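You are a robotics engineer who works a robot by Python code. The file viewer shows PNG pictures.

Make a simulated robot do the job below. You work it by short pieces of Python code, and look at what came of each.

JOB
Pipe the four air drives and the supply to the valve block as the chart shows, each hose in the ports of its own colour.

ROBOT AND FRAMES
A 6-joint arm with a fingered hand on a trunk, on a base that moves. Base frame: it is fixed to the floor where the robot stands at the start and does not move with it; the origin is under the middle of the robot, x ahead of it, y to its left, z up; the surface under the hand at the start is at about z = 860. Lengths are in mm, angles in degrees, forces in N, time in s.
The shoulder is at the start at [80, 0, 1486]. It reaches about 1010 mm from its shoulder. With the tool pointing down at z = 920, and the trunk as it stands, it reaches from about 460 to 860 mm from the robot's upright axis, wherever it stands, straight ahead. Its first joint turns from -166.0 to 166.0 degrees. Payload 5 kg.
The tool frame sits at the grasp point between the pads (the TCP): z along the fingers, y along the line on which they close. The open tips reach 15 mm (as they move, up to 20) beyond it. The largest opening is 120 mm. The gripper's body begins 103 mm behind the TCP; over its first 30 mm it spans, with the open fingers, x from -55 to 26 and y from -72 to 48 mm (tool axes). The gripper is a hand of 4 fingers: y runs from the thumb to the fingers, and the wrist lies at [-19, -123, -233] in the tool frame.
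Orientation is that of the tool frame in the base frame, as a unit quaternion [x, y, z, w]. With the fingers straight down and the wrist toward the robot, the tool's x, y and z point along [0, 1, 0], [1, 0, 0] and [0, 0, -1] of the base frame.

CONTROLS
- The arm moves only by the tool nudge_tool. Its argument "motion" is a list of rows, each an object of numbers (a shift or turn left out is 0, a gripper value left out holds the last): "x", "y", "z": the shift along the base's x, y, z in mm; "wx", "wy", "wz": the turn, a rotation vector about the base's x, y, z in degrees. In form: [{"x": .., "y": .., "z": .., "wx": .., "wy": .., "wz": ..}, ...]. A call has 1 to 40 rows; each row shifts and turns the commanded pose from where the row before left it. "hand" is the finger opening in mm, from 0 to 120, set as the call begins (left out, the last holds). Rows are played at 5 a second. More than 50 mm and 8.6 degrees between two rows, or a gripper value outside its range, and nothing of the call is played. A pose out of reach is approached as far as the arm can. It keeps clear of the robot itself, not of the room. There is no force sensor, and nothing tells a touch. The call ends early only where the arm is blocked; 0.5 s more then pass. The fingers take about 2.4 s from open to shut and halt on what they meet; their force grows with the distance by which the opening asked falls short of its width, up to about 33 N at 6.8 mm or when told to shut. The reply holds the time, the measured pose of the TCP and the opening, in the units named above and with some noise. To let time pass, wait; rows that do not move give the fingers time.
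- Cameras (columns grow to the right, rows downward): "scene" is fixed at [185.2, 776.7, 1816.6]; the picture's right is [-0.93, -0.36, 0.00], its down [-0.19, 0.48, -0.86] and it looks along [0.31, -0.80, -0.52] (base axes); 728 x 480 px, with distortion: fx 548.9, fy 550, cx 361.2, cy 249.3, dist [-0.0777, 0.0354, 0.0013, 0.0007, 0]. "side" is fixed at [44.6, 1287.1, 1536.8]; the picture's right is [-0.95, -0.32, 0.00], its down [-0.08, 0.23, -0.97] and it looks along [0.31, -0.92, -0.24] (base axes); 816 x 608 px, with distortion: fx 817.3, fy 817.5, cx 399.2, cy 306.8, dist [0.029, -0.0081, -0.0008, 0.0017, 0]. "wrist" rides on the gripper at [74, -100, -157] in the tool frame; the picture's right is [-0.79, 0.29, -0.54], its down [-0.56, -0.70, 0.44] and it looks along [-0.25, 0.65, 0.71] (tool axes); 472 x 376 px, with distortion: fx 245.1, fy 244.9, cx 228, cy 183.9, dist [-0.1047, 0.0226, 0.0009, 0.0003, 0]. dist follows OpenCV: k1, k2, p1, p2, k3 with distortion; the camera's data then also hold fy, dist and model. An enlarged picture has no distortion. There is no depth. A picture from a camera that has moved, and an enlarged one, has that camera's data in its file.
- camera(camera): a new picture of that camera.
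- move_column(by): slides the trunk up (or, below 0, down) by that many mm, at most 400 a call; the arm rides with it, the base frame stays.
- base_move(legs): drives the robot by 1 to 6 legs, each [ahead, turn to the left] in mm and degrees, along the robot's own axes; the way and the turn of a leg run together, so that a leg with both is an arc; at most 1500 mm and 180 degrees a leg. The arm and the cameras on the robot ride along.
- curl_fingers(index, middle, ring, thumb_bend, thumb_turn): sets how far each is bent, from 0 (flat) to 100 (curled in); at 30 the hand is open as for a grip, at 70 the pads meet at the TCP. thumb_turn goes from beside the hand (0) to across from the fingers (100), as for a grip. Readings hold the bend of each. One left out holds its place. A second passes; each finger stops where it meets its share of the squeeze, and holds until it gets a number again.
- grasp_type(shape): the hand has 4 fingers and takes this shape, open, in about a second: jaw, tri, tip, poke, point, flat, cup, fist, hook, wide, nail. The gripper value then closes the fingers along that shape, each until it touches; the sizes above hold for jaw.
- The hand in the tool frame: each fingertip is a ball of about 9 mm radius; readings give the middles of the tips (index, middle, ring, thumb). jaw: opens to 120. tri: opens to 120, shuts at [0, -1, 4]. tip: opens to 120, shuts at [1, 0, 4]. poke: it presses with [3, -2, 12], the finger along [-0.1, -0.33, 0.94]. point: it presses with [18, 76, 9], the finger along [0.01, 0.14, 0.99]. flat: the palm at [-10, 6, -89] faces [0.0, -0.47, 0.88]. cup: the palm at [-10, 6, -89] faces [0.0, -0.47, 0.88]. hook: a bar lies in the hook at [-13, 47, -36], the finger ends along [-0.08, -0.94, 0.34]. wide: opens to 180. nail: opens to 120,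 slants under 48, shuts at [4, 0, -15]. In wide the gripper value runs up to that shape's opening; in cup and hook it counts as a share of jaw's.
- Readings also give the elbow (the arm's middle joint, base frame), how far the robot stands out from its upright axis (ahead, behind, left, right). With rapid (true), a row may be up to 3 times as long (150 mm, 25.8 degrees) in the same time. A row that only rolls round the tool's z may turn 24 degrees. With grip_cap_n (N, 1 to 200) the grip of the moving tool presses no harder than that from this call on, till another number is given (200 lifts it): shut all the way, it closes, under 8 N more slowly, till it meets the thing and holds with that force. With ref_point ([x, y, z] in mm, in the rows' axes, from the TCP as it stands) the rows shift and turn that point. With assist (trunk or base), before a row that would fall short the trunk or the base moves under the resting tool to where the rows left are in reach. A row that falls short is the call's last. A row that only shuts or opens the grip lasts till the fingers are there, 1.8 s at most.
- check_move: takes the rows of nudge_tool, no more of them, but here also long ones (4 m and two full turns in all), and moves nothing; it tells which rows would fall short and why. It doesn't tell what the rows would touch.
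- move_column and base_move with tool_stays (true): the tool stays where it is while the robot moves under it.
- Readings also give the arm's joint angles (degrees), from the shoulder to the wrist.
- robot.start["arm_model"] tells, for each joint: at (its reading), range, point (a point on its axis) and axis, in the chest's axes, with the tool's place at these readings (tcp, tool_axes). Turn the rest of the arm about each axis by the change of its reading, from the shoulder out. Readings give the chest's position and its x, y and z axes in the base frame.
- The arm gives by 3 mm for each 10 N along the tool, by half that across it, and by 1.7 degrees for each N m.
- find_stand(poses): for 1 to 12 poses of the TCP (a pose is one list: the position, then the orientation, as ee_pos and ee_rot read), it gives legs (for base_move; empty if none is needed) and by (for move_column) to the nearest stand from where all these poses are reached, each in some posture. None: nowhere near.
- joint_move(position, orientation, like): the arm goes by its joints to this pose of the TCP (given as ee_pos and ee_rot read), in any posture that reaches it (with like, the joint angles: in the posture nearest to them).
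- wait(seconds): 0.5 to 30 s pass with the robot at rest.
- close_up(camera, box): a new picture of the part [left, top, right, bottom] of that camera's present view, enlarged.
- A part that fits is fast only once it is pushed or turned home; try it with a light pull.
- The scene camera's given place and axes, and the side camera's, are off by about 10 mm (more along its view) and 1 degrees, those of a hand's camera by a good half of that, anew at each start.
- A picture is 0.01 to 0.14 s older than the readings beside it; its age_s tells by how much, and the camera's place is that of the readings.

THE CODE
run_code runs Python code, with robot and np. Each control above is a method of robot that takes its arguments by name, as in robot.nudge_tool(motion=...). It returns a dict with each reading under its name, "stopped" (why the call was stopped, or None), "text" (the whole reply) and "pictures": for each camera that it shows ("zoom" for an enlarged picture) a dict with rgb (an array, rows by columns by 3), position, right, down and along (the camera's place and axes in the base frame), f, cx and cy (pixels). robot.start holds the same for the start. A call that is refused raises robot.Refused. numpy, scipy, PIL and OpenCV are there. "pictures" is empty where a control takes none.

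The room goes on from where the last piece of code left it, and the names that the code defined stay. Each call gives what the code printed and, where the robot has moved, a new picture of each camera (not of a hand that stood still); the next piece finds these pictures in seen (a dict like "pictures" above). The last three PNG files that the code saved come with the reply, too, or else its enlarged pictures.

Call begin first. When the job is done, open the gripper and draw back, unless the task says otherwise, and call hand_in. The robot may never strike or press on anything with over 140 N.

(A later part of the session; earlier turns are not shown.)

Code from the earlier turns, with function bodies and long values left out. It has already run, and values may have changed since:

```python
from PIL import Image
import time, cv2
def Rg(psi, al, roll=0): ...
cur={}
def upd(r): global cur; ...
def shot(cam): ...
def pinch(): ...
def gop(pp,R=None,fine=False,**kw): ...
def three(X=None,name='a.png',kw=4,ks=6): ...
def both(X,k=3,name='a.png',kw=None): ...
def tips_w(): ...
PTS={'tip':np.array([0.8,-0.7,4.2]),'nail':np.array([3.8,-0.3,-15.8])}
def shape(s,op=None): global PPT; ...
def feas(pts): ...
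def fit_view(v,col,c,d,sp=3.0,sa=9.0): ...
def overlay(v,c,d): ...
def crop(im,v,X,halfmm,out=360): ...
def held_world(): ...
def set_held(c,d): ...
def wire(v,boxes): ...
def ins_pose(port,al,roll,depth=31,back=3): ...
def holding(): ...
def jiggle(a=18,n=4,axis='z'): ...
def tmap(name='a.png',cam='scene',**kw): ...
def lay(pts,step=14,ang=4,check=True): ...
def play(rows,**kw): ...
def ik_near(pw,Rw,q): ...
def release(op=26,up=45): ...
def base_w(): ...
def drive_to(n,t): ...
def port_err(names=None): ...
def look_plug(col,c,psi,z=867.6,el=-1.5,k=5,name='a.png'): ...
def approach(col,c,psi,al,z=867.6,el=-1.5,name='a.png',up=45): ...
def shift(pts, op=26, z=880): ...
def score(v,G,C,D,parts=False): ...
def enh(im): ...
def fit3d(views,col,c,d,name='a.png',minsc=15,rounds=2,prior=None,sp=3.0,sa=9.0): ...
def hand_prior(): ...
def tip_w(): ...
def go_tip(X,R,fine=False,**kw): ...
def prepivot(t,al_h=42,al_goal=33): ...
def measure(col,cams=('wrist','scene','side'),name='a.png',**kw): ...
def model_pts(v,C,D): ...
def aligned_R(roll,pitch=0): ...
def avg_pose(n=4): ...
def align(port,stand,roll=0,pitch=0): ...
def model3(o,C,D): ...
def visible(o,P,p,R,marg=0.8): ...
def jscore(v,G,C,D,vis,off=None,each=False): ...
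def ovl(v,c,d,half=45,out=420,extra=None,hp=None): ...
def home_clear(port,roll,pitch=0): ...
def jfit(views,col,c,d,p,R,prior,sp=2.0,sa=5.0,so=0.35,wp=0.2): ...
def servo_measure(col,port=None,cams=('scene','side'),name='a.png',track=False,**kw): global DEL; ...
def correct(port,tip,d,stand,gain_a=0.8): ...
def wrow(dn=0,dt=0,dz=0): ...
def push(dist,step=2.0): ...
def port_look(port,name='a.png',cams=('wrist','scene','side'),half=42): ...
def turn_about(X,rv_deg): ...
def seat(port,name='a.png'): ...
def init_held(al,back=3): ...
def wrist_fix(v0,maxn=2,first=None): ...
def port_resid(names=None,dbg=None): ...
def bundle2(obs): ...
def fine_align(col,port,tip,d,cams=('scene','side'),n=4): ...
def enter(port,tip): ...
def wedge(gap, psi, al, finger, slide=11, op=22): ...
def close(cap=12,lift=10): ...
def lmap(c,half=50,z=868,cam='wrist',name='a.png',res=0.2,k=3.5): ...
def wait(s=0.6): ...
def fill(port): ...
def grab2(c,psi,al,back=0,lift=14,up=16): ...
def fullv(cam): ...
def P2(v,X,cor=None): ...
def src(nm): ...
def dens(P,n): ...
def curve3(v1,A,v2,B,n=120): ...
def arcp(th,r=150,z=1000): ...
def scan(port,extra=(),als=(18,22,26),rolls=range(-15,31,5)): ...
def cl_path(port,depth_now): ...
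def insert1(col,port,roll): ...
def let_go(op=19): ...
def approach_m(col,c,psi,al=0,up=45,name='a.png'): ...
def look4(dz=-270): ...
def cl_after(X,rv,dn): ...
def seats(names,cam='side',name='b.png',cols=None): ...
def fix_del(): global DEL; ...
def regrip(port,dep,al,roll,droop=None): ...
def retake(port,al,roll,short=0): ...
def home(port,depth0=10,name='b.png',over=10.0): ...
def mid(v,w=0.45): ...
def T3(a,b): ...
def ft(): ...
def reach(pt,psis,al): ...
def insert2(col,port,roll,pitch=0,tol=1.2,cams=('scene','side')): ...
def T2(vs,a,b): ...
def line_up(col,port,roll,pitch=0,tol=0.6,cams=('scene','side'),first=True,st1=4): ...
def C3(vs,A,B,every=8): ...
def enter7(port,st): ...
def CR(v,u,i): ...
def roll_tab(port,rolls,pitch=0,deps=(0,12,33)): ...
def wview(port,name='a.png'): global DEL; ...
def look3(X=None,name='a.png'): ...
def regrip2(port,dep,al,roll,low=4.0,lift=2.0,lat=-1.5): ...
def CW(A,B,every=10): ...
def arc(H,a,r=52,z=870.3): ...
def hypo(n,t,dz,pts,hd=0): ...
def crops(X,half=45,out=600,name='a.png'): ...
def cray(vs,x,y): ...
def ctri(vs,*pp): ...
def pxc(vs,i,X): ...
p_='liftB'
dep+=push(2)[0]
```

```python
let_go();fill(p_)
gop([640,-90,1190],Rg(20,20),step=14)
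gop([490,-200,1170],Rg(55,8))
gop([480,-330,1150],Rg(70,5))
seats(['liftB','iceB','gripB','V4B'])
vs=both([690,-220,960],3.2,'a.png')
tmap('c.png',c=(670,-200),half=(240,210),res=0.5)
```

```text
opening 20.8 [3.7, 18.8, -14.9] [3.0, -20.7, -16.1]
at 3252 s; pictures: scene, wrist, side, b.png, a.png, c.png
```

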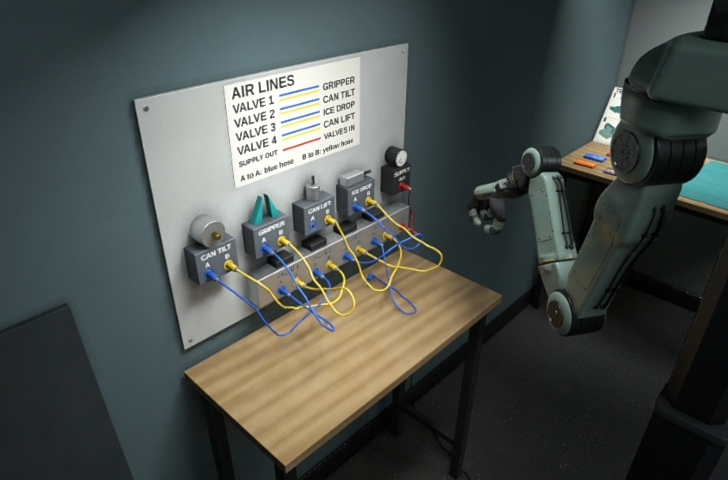

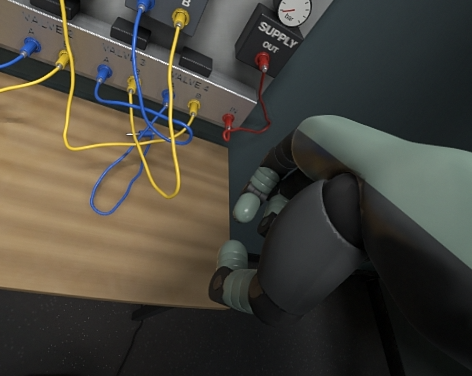

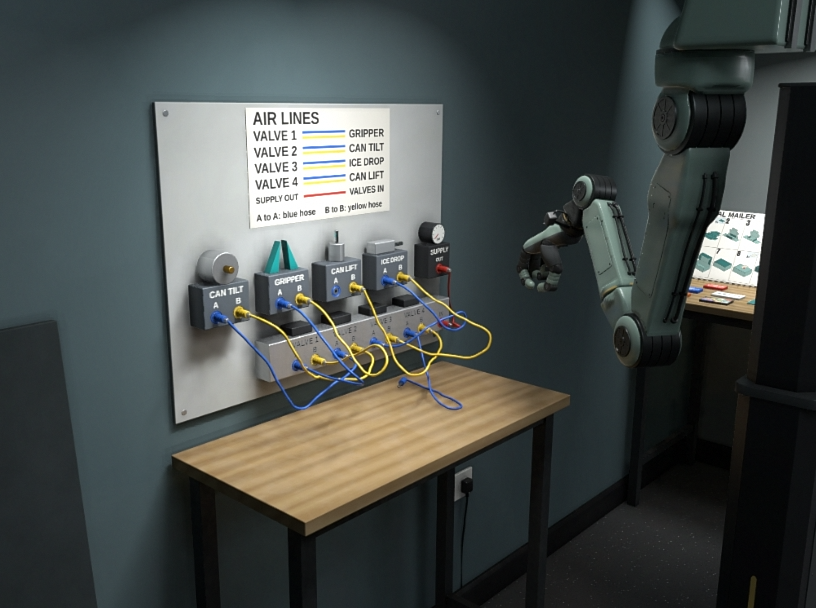

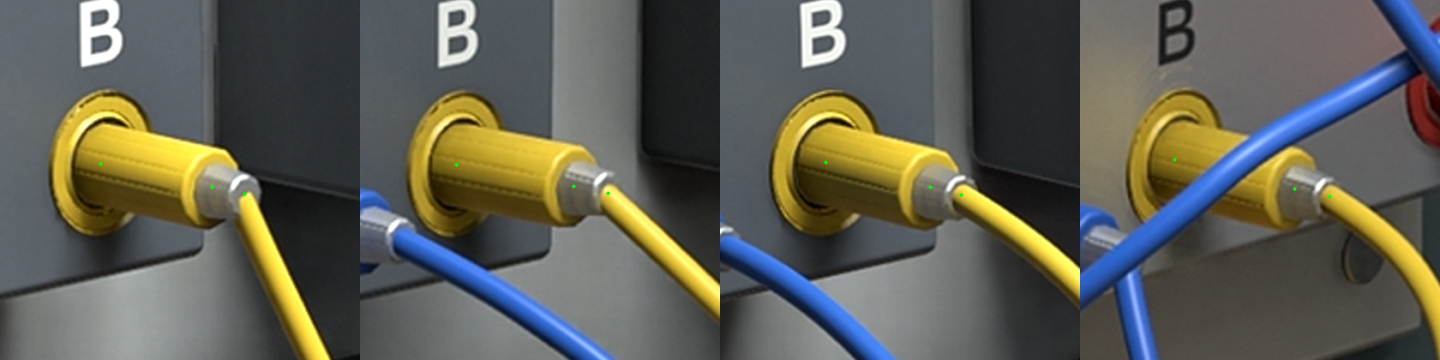

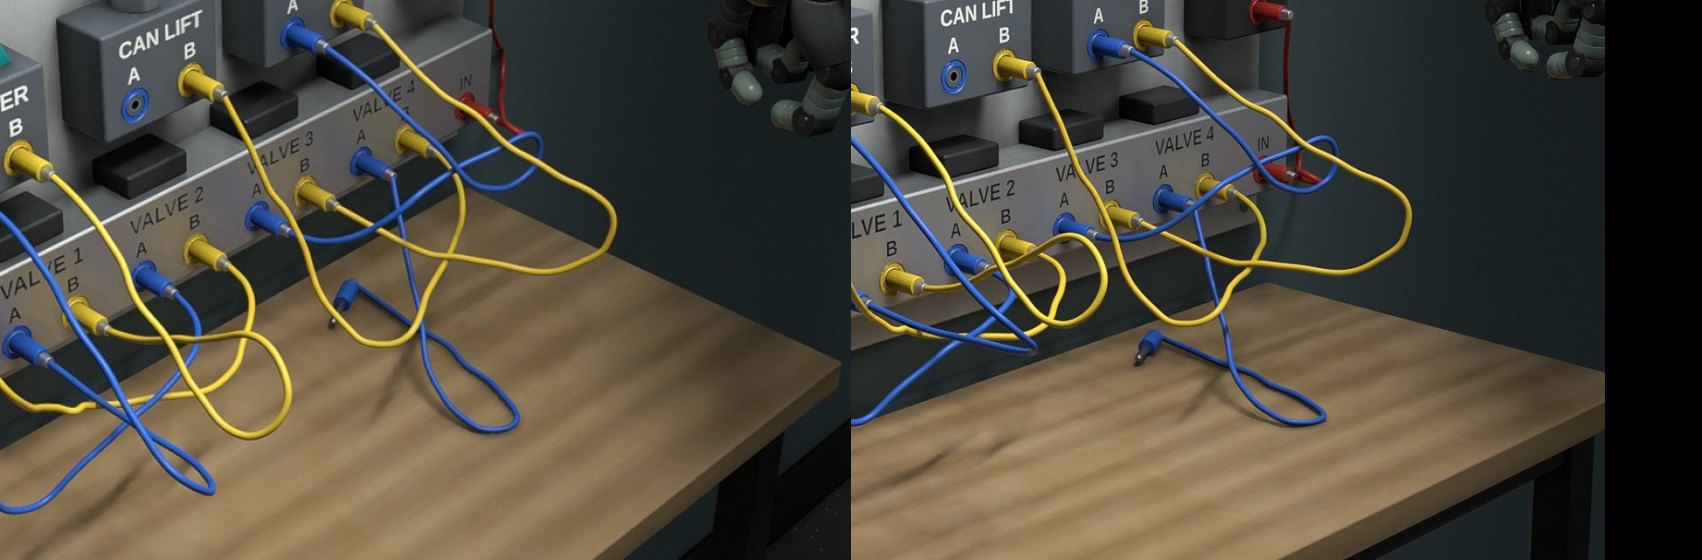

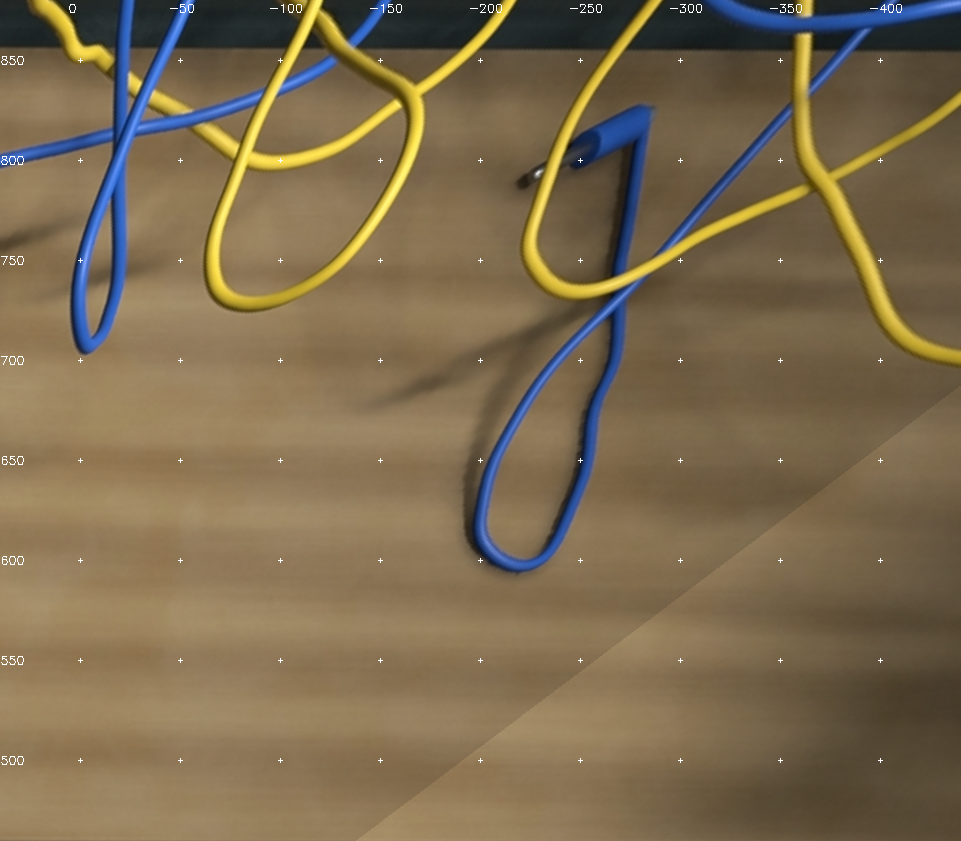

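```python
print(T2(vs,(385,345),(1195,323)),T2(vs,(614,222),(1410,215)),T2(vs,(545,272),(1345,272)))
upd(robot.move_column(by=40,tool_stays=True))
upd(robot.base_move(legs=[[-58,0]]));print(base_w())
gop([480,-230,1000],Rg(65,0,-3))
shape('point');PTS['point']=np.array(cur['fingertips'][0],float);PPT=PTS['point'];print(PPT)
R=Rg(65,0,-3)
feas([([614,-222,900],R),([614,-222,870.3],R),([520,-235,870.3],R),([500,-210,870.3],R),([500,-60,870.3],R)])
gop([560,-222,915],R)
gop([616,-222,895],R,step=12,fine=True)
vs=both([650,-220,920],5,'a.png')
```

```text
(array([ 662., -147.,  947.]), array([1.6, 1.6])) (array([ 585., -319., 1013.]), array([0.9, 0.9])) (array([ 624., -288.,  964.]), array([0.4, 0.4]))
(np.float64(-66.97397657380604), np.float64(-140.4900582315036), np.float64(1.1590472399546599))
[17.9 79.7 -1.9]
[ 614 -222  900] margin 14 jump 6 [  5.   2.   0.  89. -17. -54.  27.] (69.1, 'rDIP', 'table')
[ 614. -222.  870.] margin 20 jump 6 [  5.   2.   0.  83. -18. -49.  28.] (39.4, 'rDIP', 'table')
[ 520. -235.  870.] margin 7 jump 4 [  8. -11.   0.  97. -15. -48.  24.] (39.4, 'rDIP', 'table')
[ 500. -210.  870.] margin 4 jump 3 [  4. -14.   0.  99. -19. -49.  30.] (42.5, 'rPIP', 'table')
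[500. -60. 870.] margin 4 jump 8 [-25.  -9.   0.  96. -34. -63.  61.] (46.2, 'rPIP', 'table')
at 3261 s; pictures: scene, wrist, side, a.png
```

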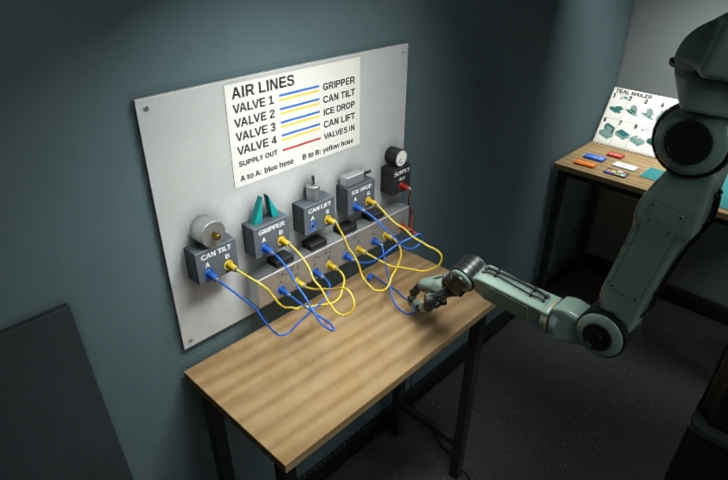

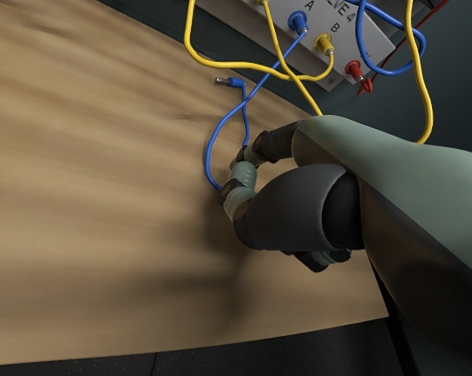

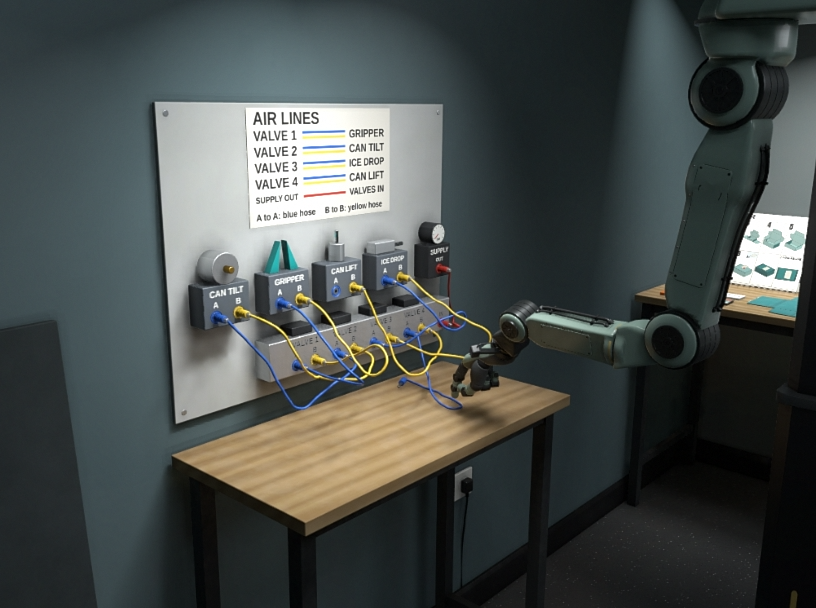

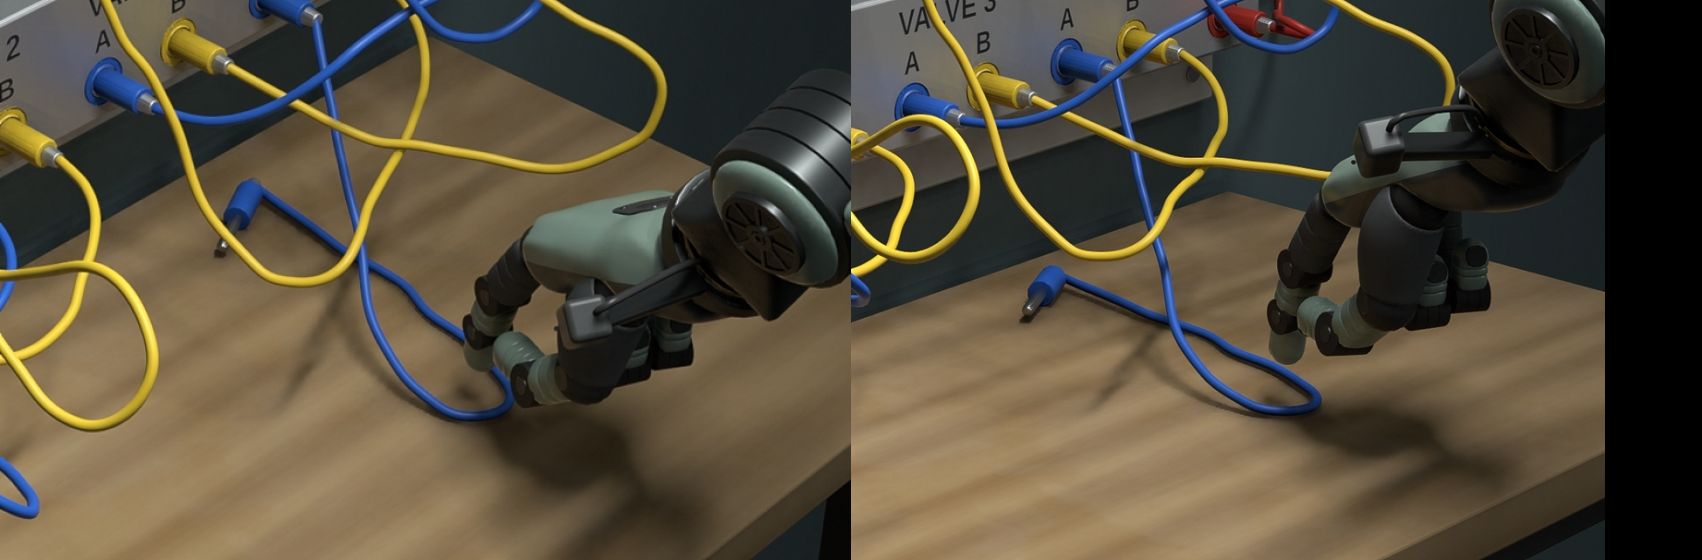

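```python
print(cur['fingertips'][0]);PTS['point']=np.array(cur['fingertips'][0],float);PPT=PTS['point']
gop([616,-222,870.3],R,step=6,fine=True)
lay([([560,-228,870.3],R),([520,-230,870.3],R)],step=4);wait(0.5)
vs=both([630,-220,900],4,'a.png')
tmap('b.png',c=(640,-220),half=(200,190),res=0.5)
```

```text
[18.5, 74.7, 0.3]
at 3270 s; pictures: scene, wrist, side, a.png, b.png
```

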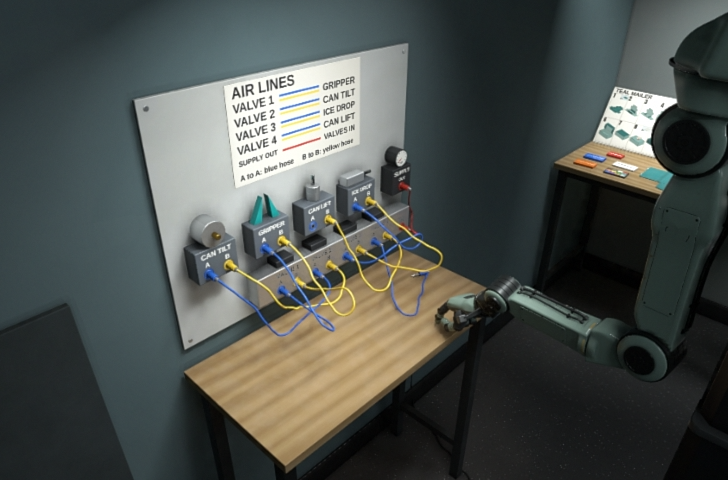

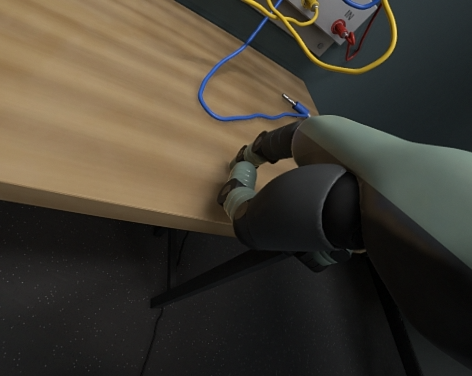

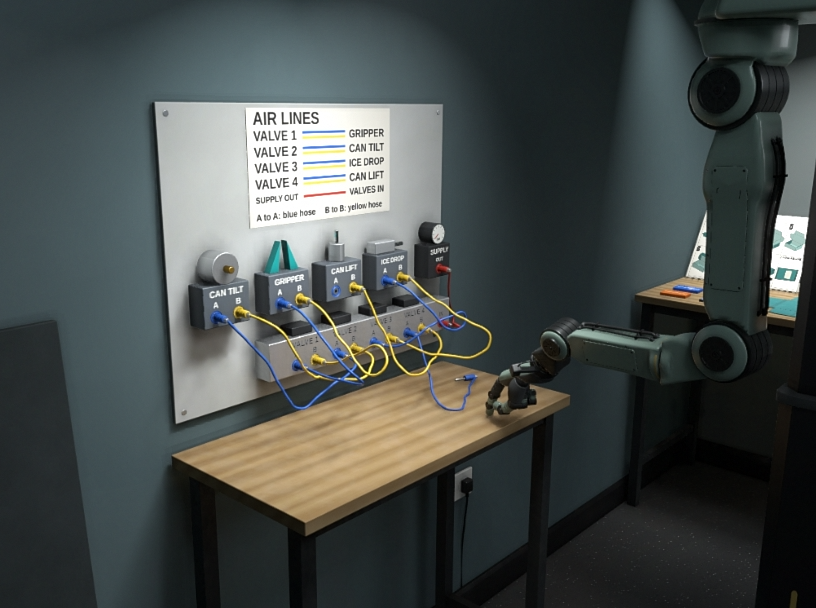

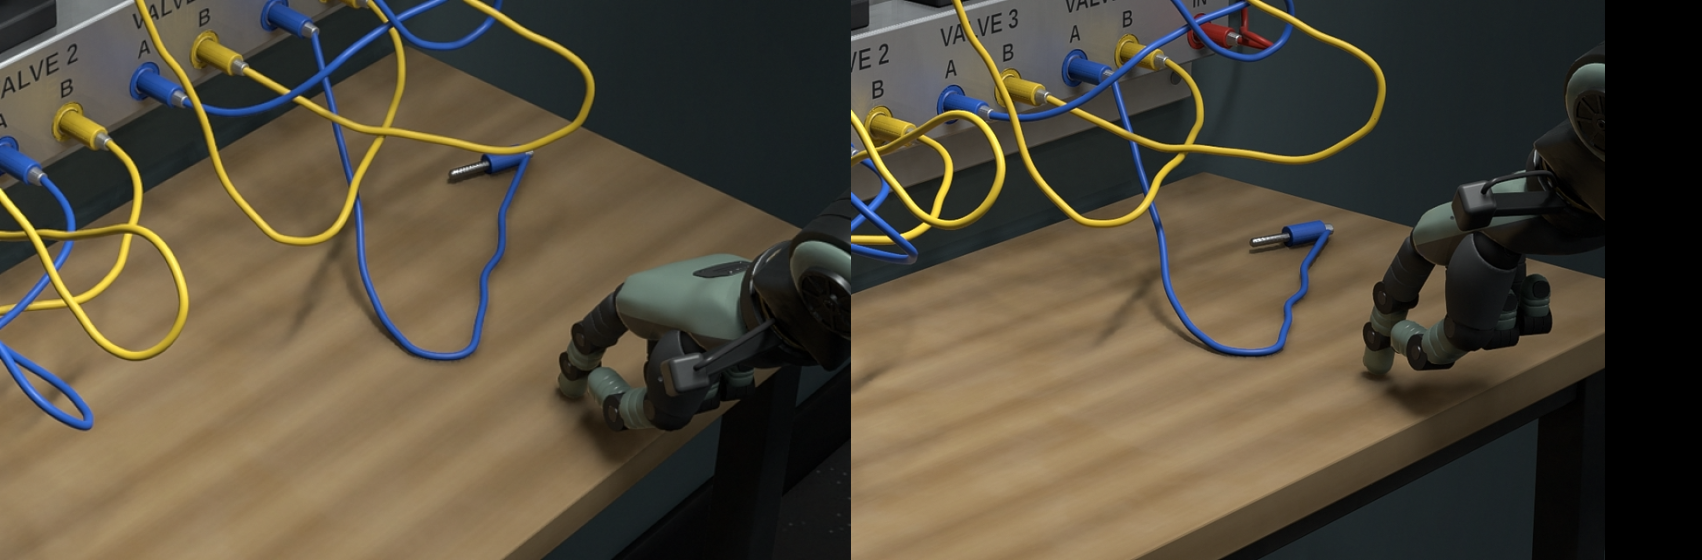

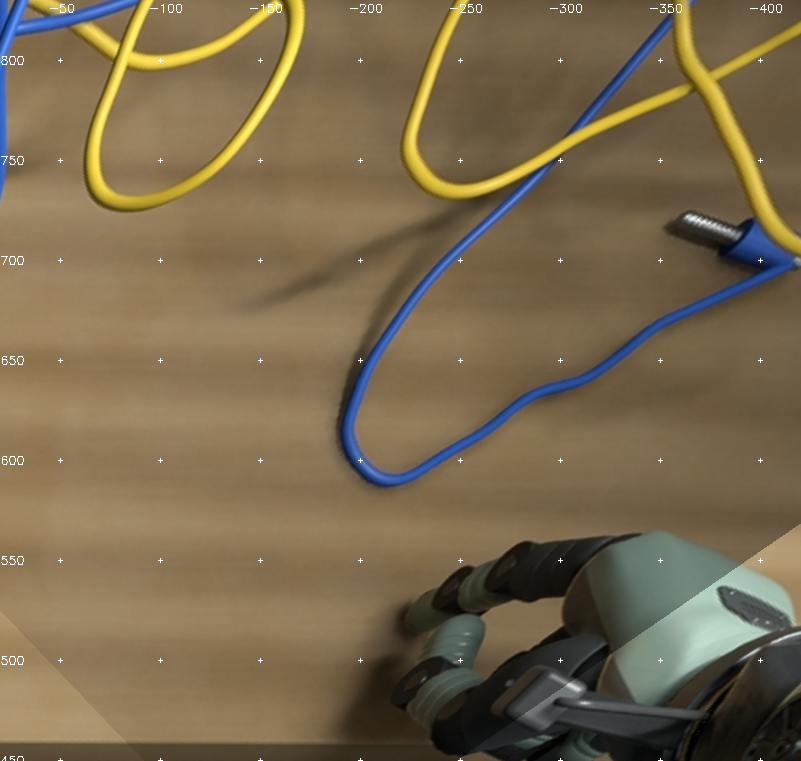

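```python
gop([530,-230,905],R,step=10)
R=Rg(45,0,-3)
gop([590,-245,900],R)
gop([636,-258,890],R,step=10,fine=True)
gop([636,-258,869.5],R,step=6,fine=True);print(pinch(),cur['fingertips'][0])
lay([([600,-268,869.5],R),([565,-272,869.5],R)],step=3.5);wait(0.8)
vs=both([630,-300,900],4,'a.png')
tmap('b.png',c=(640,-290),half=(200,190),res=0.5)
```

```text
[ 636.665 -257.938  868.74 ] [18.5, 74.7, 0.3]
at 3284 s; pictures: scene, wrist, side, a.png, b.png
```

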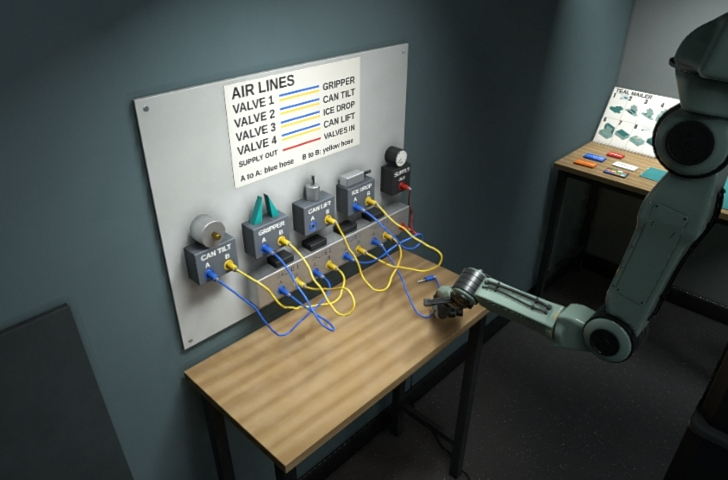

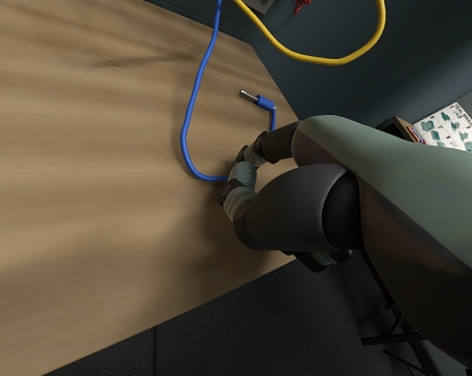

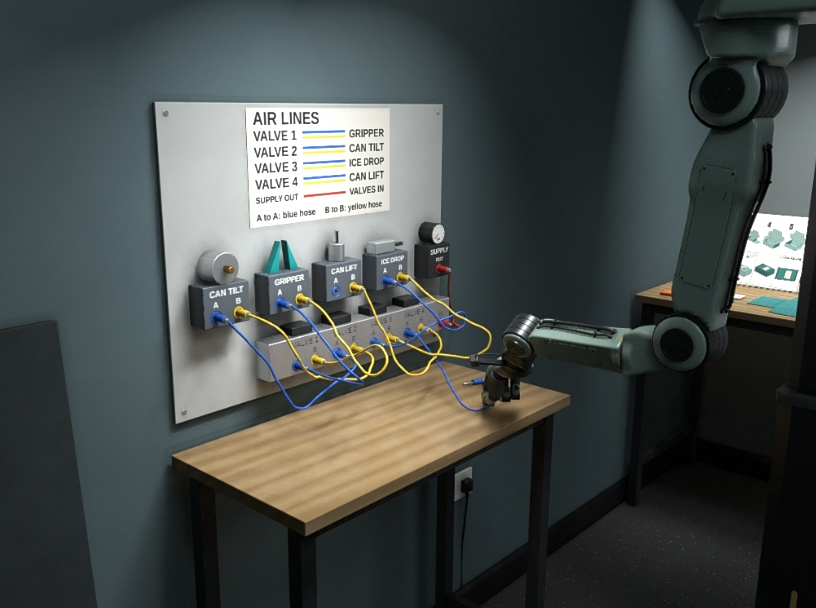

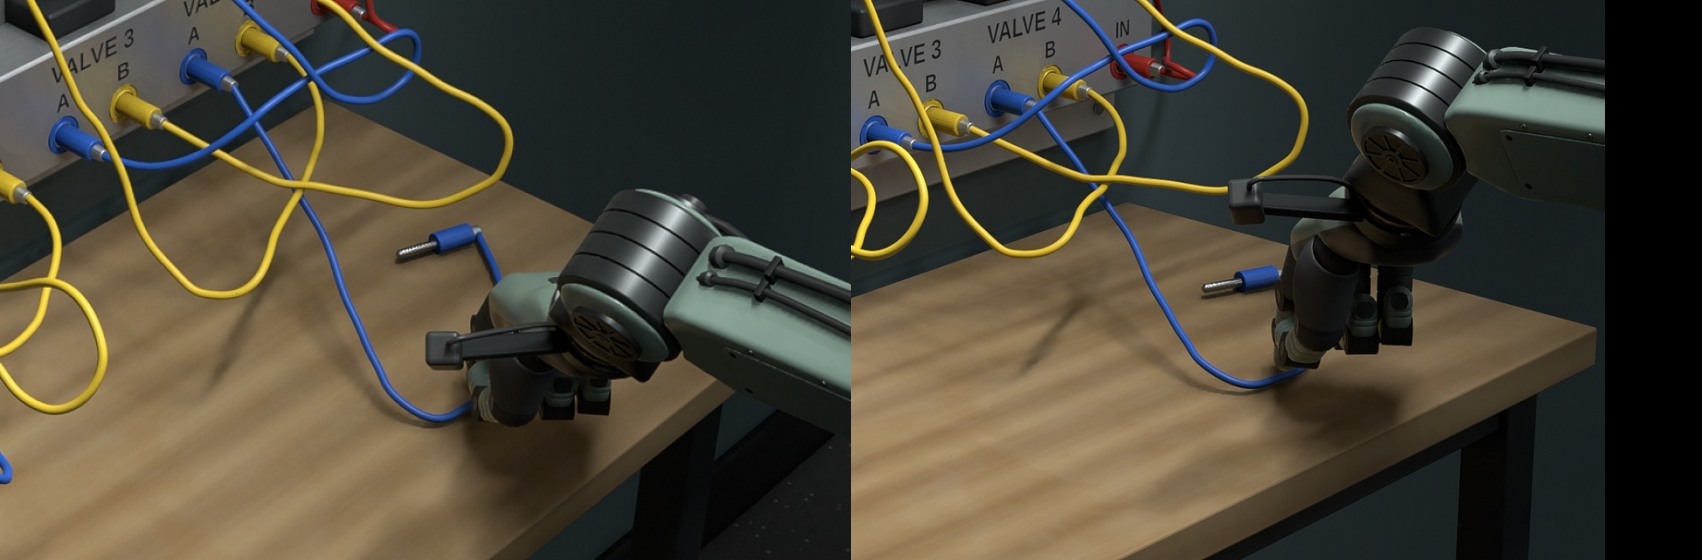

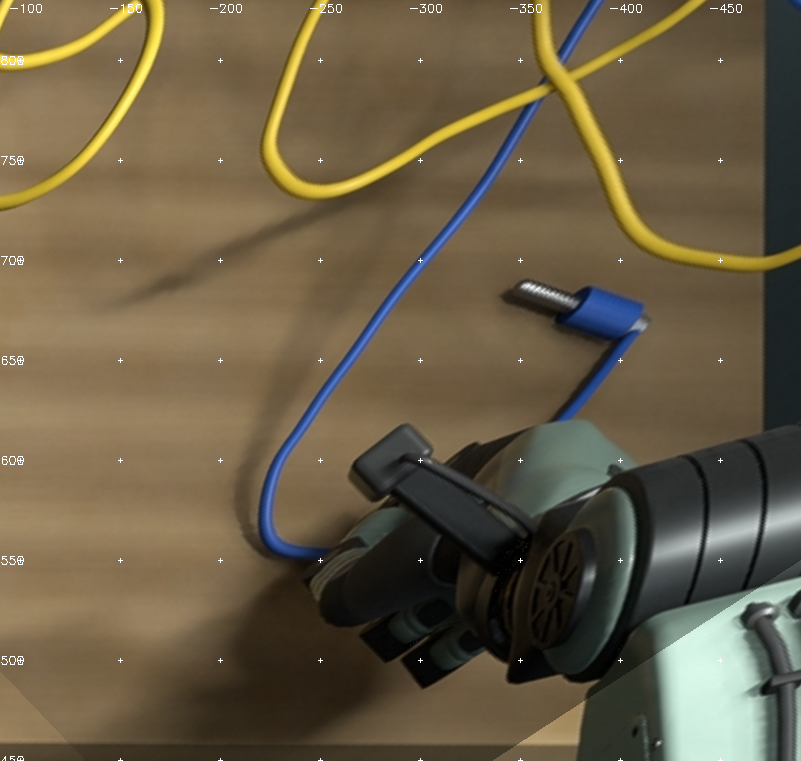

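```python
lay([([535,-265,869.5],R),([512,-245,869.5],R)],step=3);wait(0.8)
vs=both([600,-280,900],4,'a.png')
tmap('b.png',c=(640,-290),half=(200,190),res=0.5)
```

```text
at 3292 s; pictures: scene, wrist, side, a.png, b.png
```

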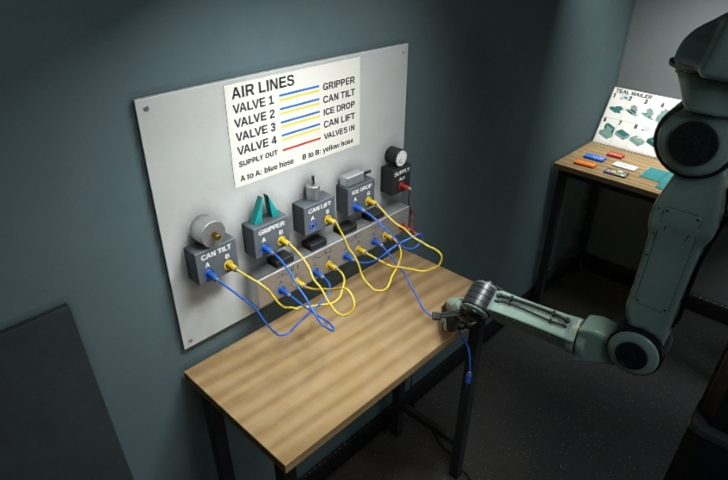

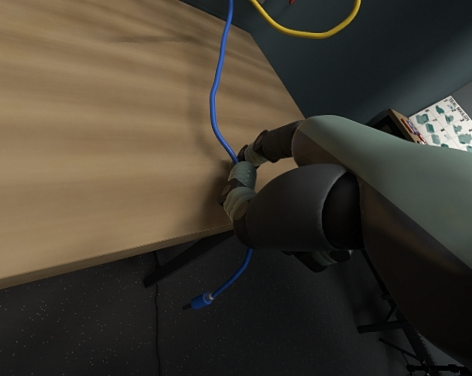

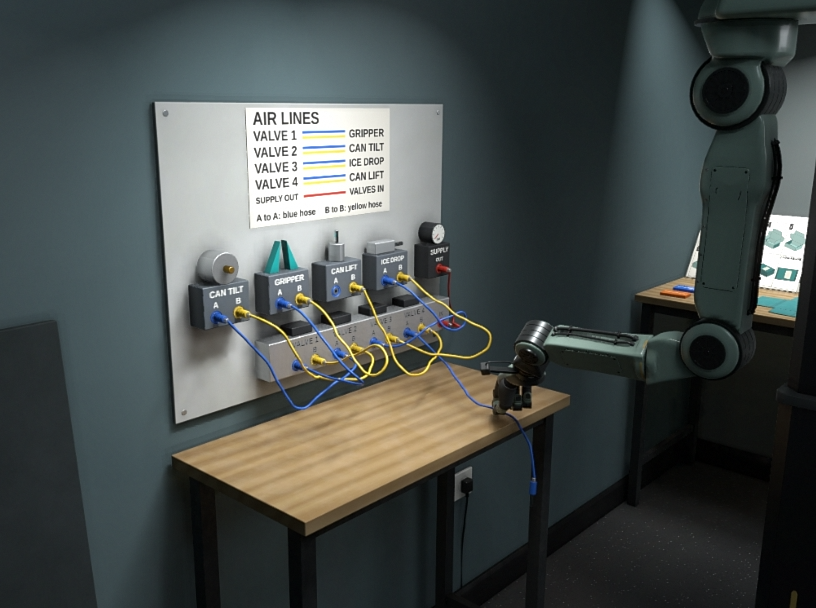

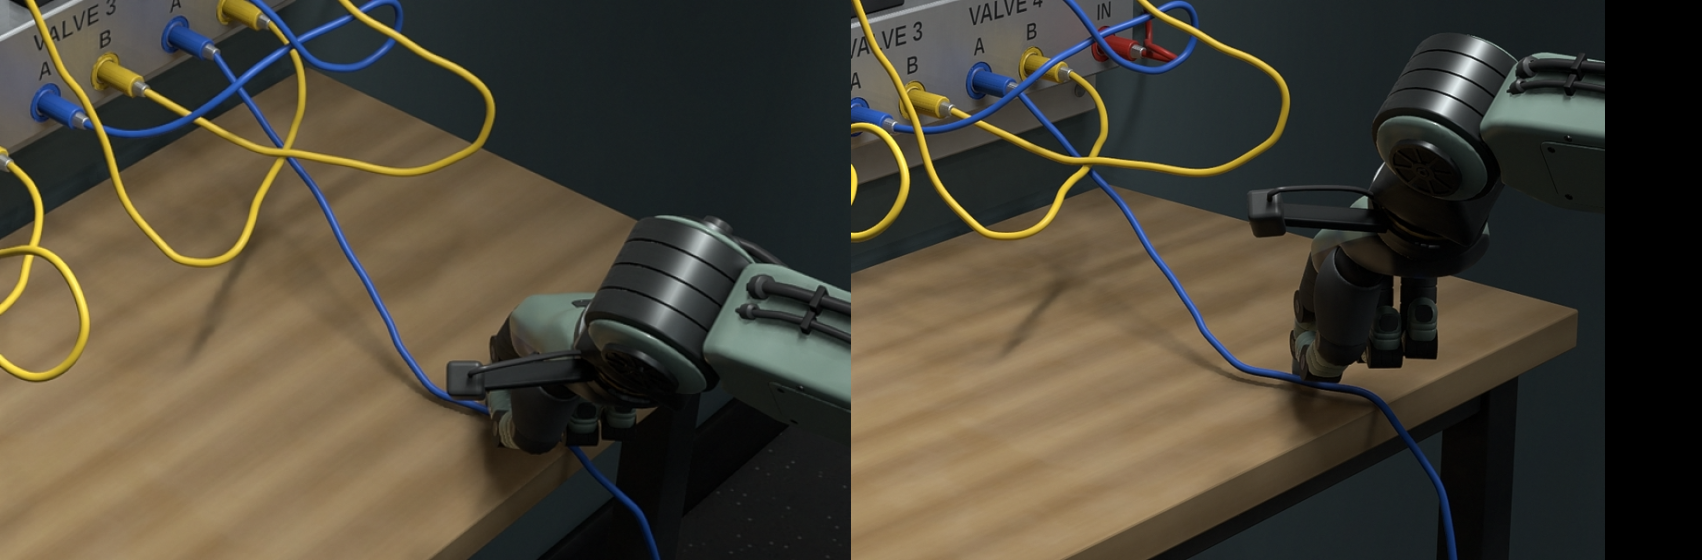

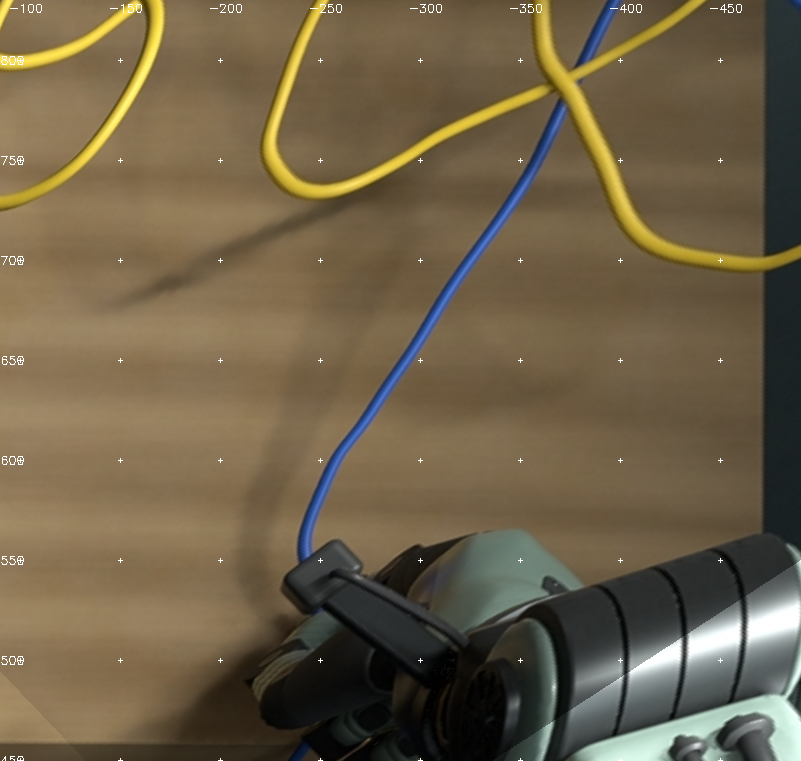

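```python
lay([([518,-254,873],R),([520,-258,935],R)],step=6)
gop([490,-330,1000],Rg(60,0,-3))
wait(1.0)
vs=both([560,-250,850],2.6,'a.png')
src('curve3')
```

```text
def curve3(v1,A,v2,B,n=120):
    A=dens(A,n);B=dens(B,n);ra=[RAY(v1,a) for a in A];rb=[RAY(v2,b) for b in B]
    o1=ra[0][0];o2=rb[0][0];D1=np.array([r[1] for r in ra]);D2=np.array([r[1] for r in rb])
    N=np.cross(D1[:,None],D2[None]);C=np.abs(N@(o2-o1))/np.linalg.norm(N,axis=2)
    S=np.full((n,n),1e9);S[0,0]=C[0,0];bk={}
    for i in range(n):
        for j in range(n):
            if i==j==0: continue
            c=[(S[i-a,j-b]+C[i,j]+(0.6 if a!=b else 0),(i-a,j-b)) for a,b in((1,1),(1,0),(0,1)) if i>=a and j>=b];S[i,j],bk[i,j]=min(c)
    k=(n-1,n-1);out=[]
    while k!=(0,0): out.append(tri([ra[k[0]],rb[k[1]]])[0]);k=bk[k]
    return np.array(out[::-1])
at 3300 s; pictures: scene, wrist, side, a.png
```

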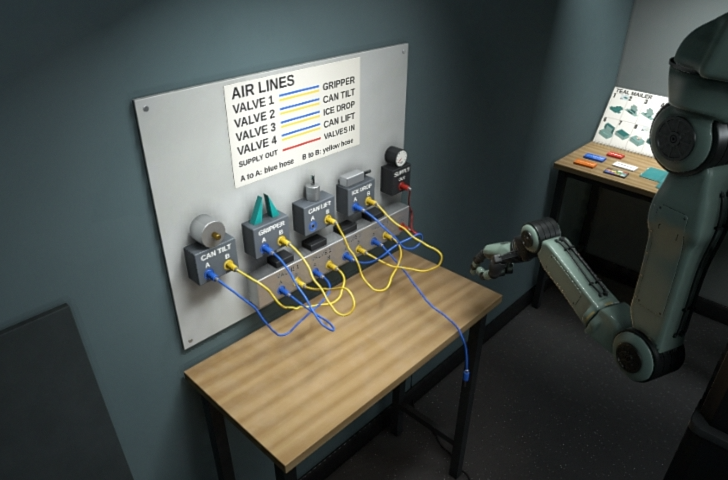

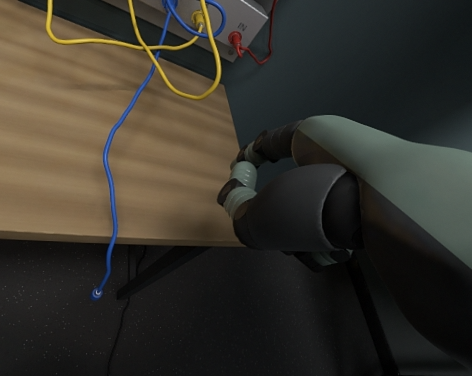

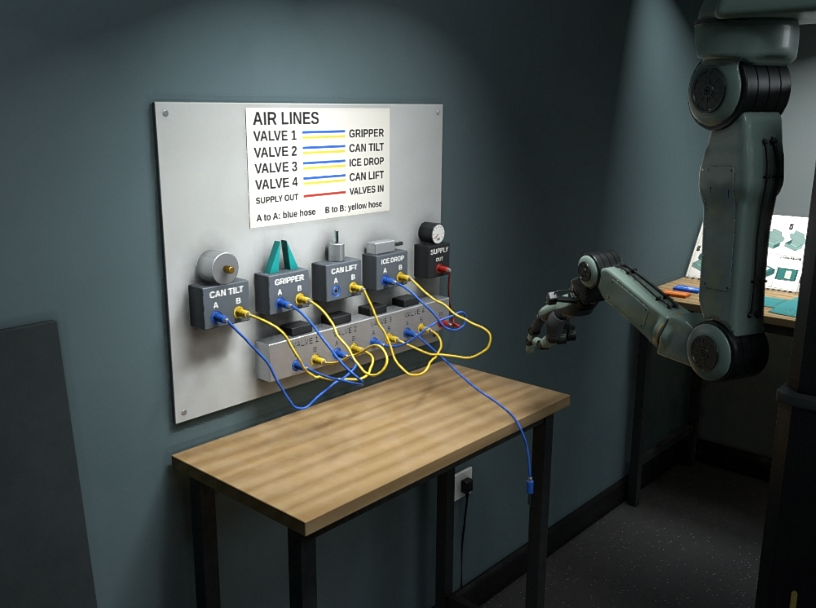

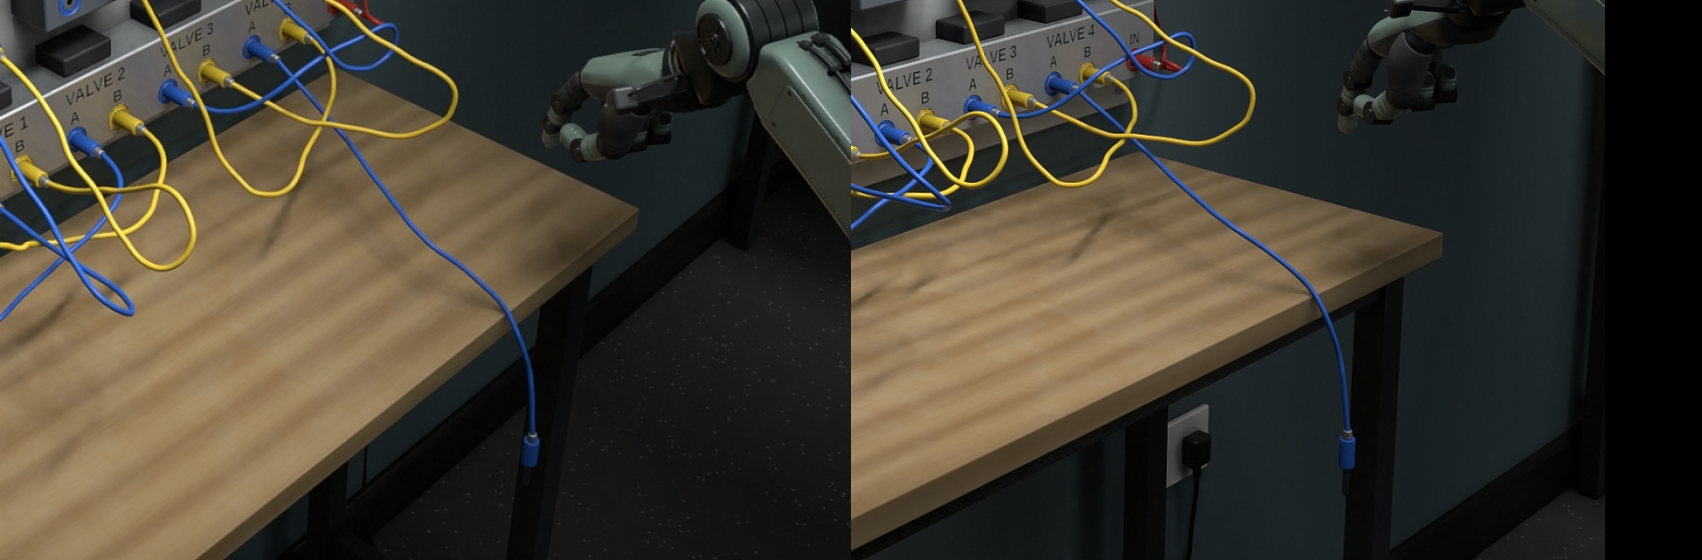

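```python
A=[(275,58),(305,94),(335,130),(365,165),(390,200),(412,229),(435,250),(465,268),(495,295),(515,328),(528,370),(532,432)]
B=[(1074,91),(1100,112),(1128,136),(1160,166),(1185,190),(1208,211),(1235,229),(1265,248),(1298,275),(1325,312),(1342,360),(1348,431)]
C=C3(vs,A,B,every=6)
print(np.linalg.norm(np.diff(cv2.GaussianBlur(C,(1,9),0),axis=0),axis=1).sum())
v=shot('wrist');Image.fromarray(v['rgb']).resize((944,752)).save('b.png')
print(P2(v,C[::10]).round()*2)
```

```text
[[781, -285, 986], [752, -275, 980], [728, -273, 970], [702, -265, 964], [677, -258, 957], [657, -259, 945], [632, -251, 939], [611, -249, 928], [586, -239, 923], [558, -222, 924], [536, -222, 916], [518, -228, 907], [502, -238, 896], [484, -242, 885], [467, -244, 872], [450, -242, 859], [431, -229, 852], [418, -224, 836], [396, -194, 842], [385, -185, 826], [387, -193, 801], [411, -237, 756]]
587.9834337123174
[[346.  30.]
 [328.  64.]
 [310. 106.]
 [292. 152.]
 [272. 200.]
 [234. 248.]
 [210. 306.]
 [224. 370.]
 [230. 434.]
 [218. 494.]
 [178. 552.]
 [100. 616.]
 [104. 632.]]
at 3300 s; pictures: b.png
```

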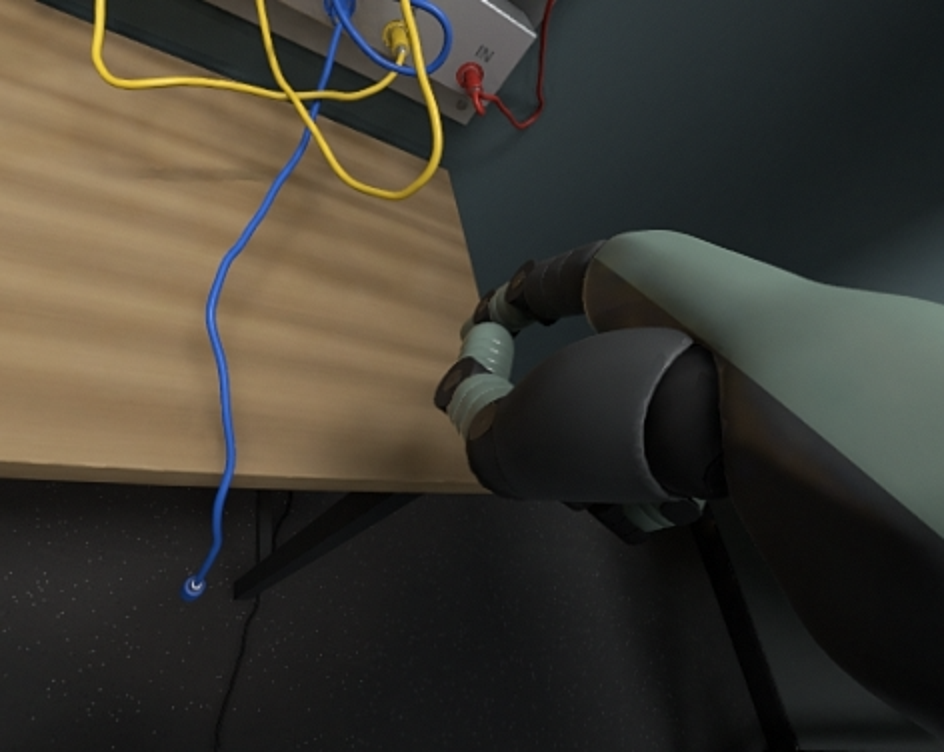

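```python
gop([480,-250,1010],Rg(40,0,0))
shape('nail',34)
R=Rg(-8,0)
feas([([500,-222,980],R),([535,-222,950],R),([535,-222,897],R),([450,-200,960],R),([440,-60,975],Rg(-30,0)),([450,40,975],Rg(-40,0))])
gop([500,-222,985],R)
gop([535,-222,945],R,fine=True);wait(0.4)
three(name='a.png',kw=2,ks=5)
```

```text
opening 34.1 [3.9, 27.1, -14.7] [2.3, -26.8, -16.4]
[ 500 -222  980] margin 9 jump 5 [  -4.   15.    0.   85.  -38. -106.   94.] (138.4, 'rPIP', 'table')
[ 535 -222  950] margin 12 jump 7 [  -4.   20.    0.   73.  -37. -100.   99.] (108.2, 'rPIP', 'table')
[ 535 -222  897] margin 19 jump 6 [ -4.  21.   0.  62. -36. -92. 104.] (55.2, 'rPIP', 'table')
[ 450 -200  960] margin 8 jump 9 [  -8.    8.    0.   91.  -37. -107.   98.] (71.0, 'rPIP', 'table')
[440 -60 975] margin -11 jump 8 [ -22.   18.    0.   79.  -27. -126.  133.] (129.4, 'iPIP', 'table')
[450  40 975] margin -12 jump 6 [ -29.   30.    0.   62.  -15. -126.  155.] (141.2, 'rDIP', 'table')
at 3310 s; pictures: scene, wrist, side, a.png
```

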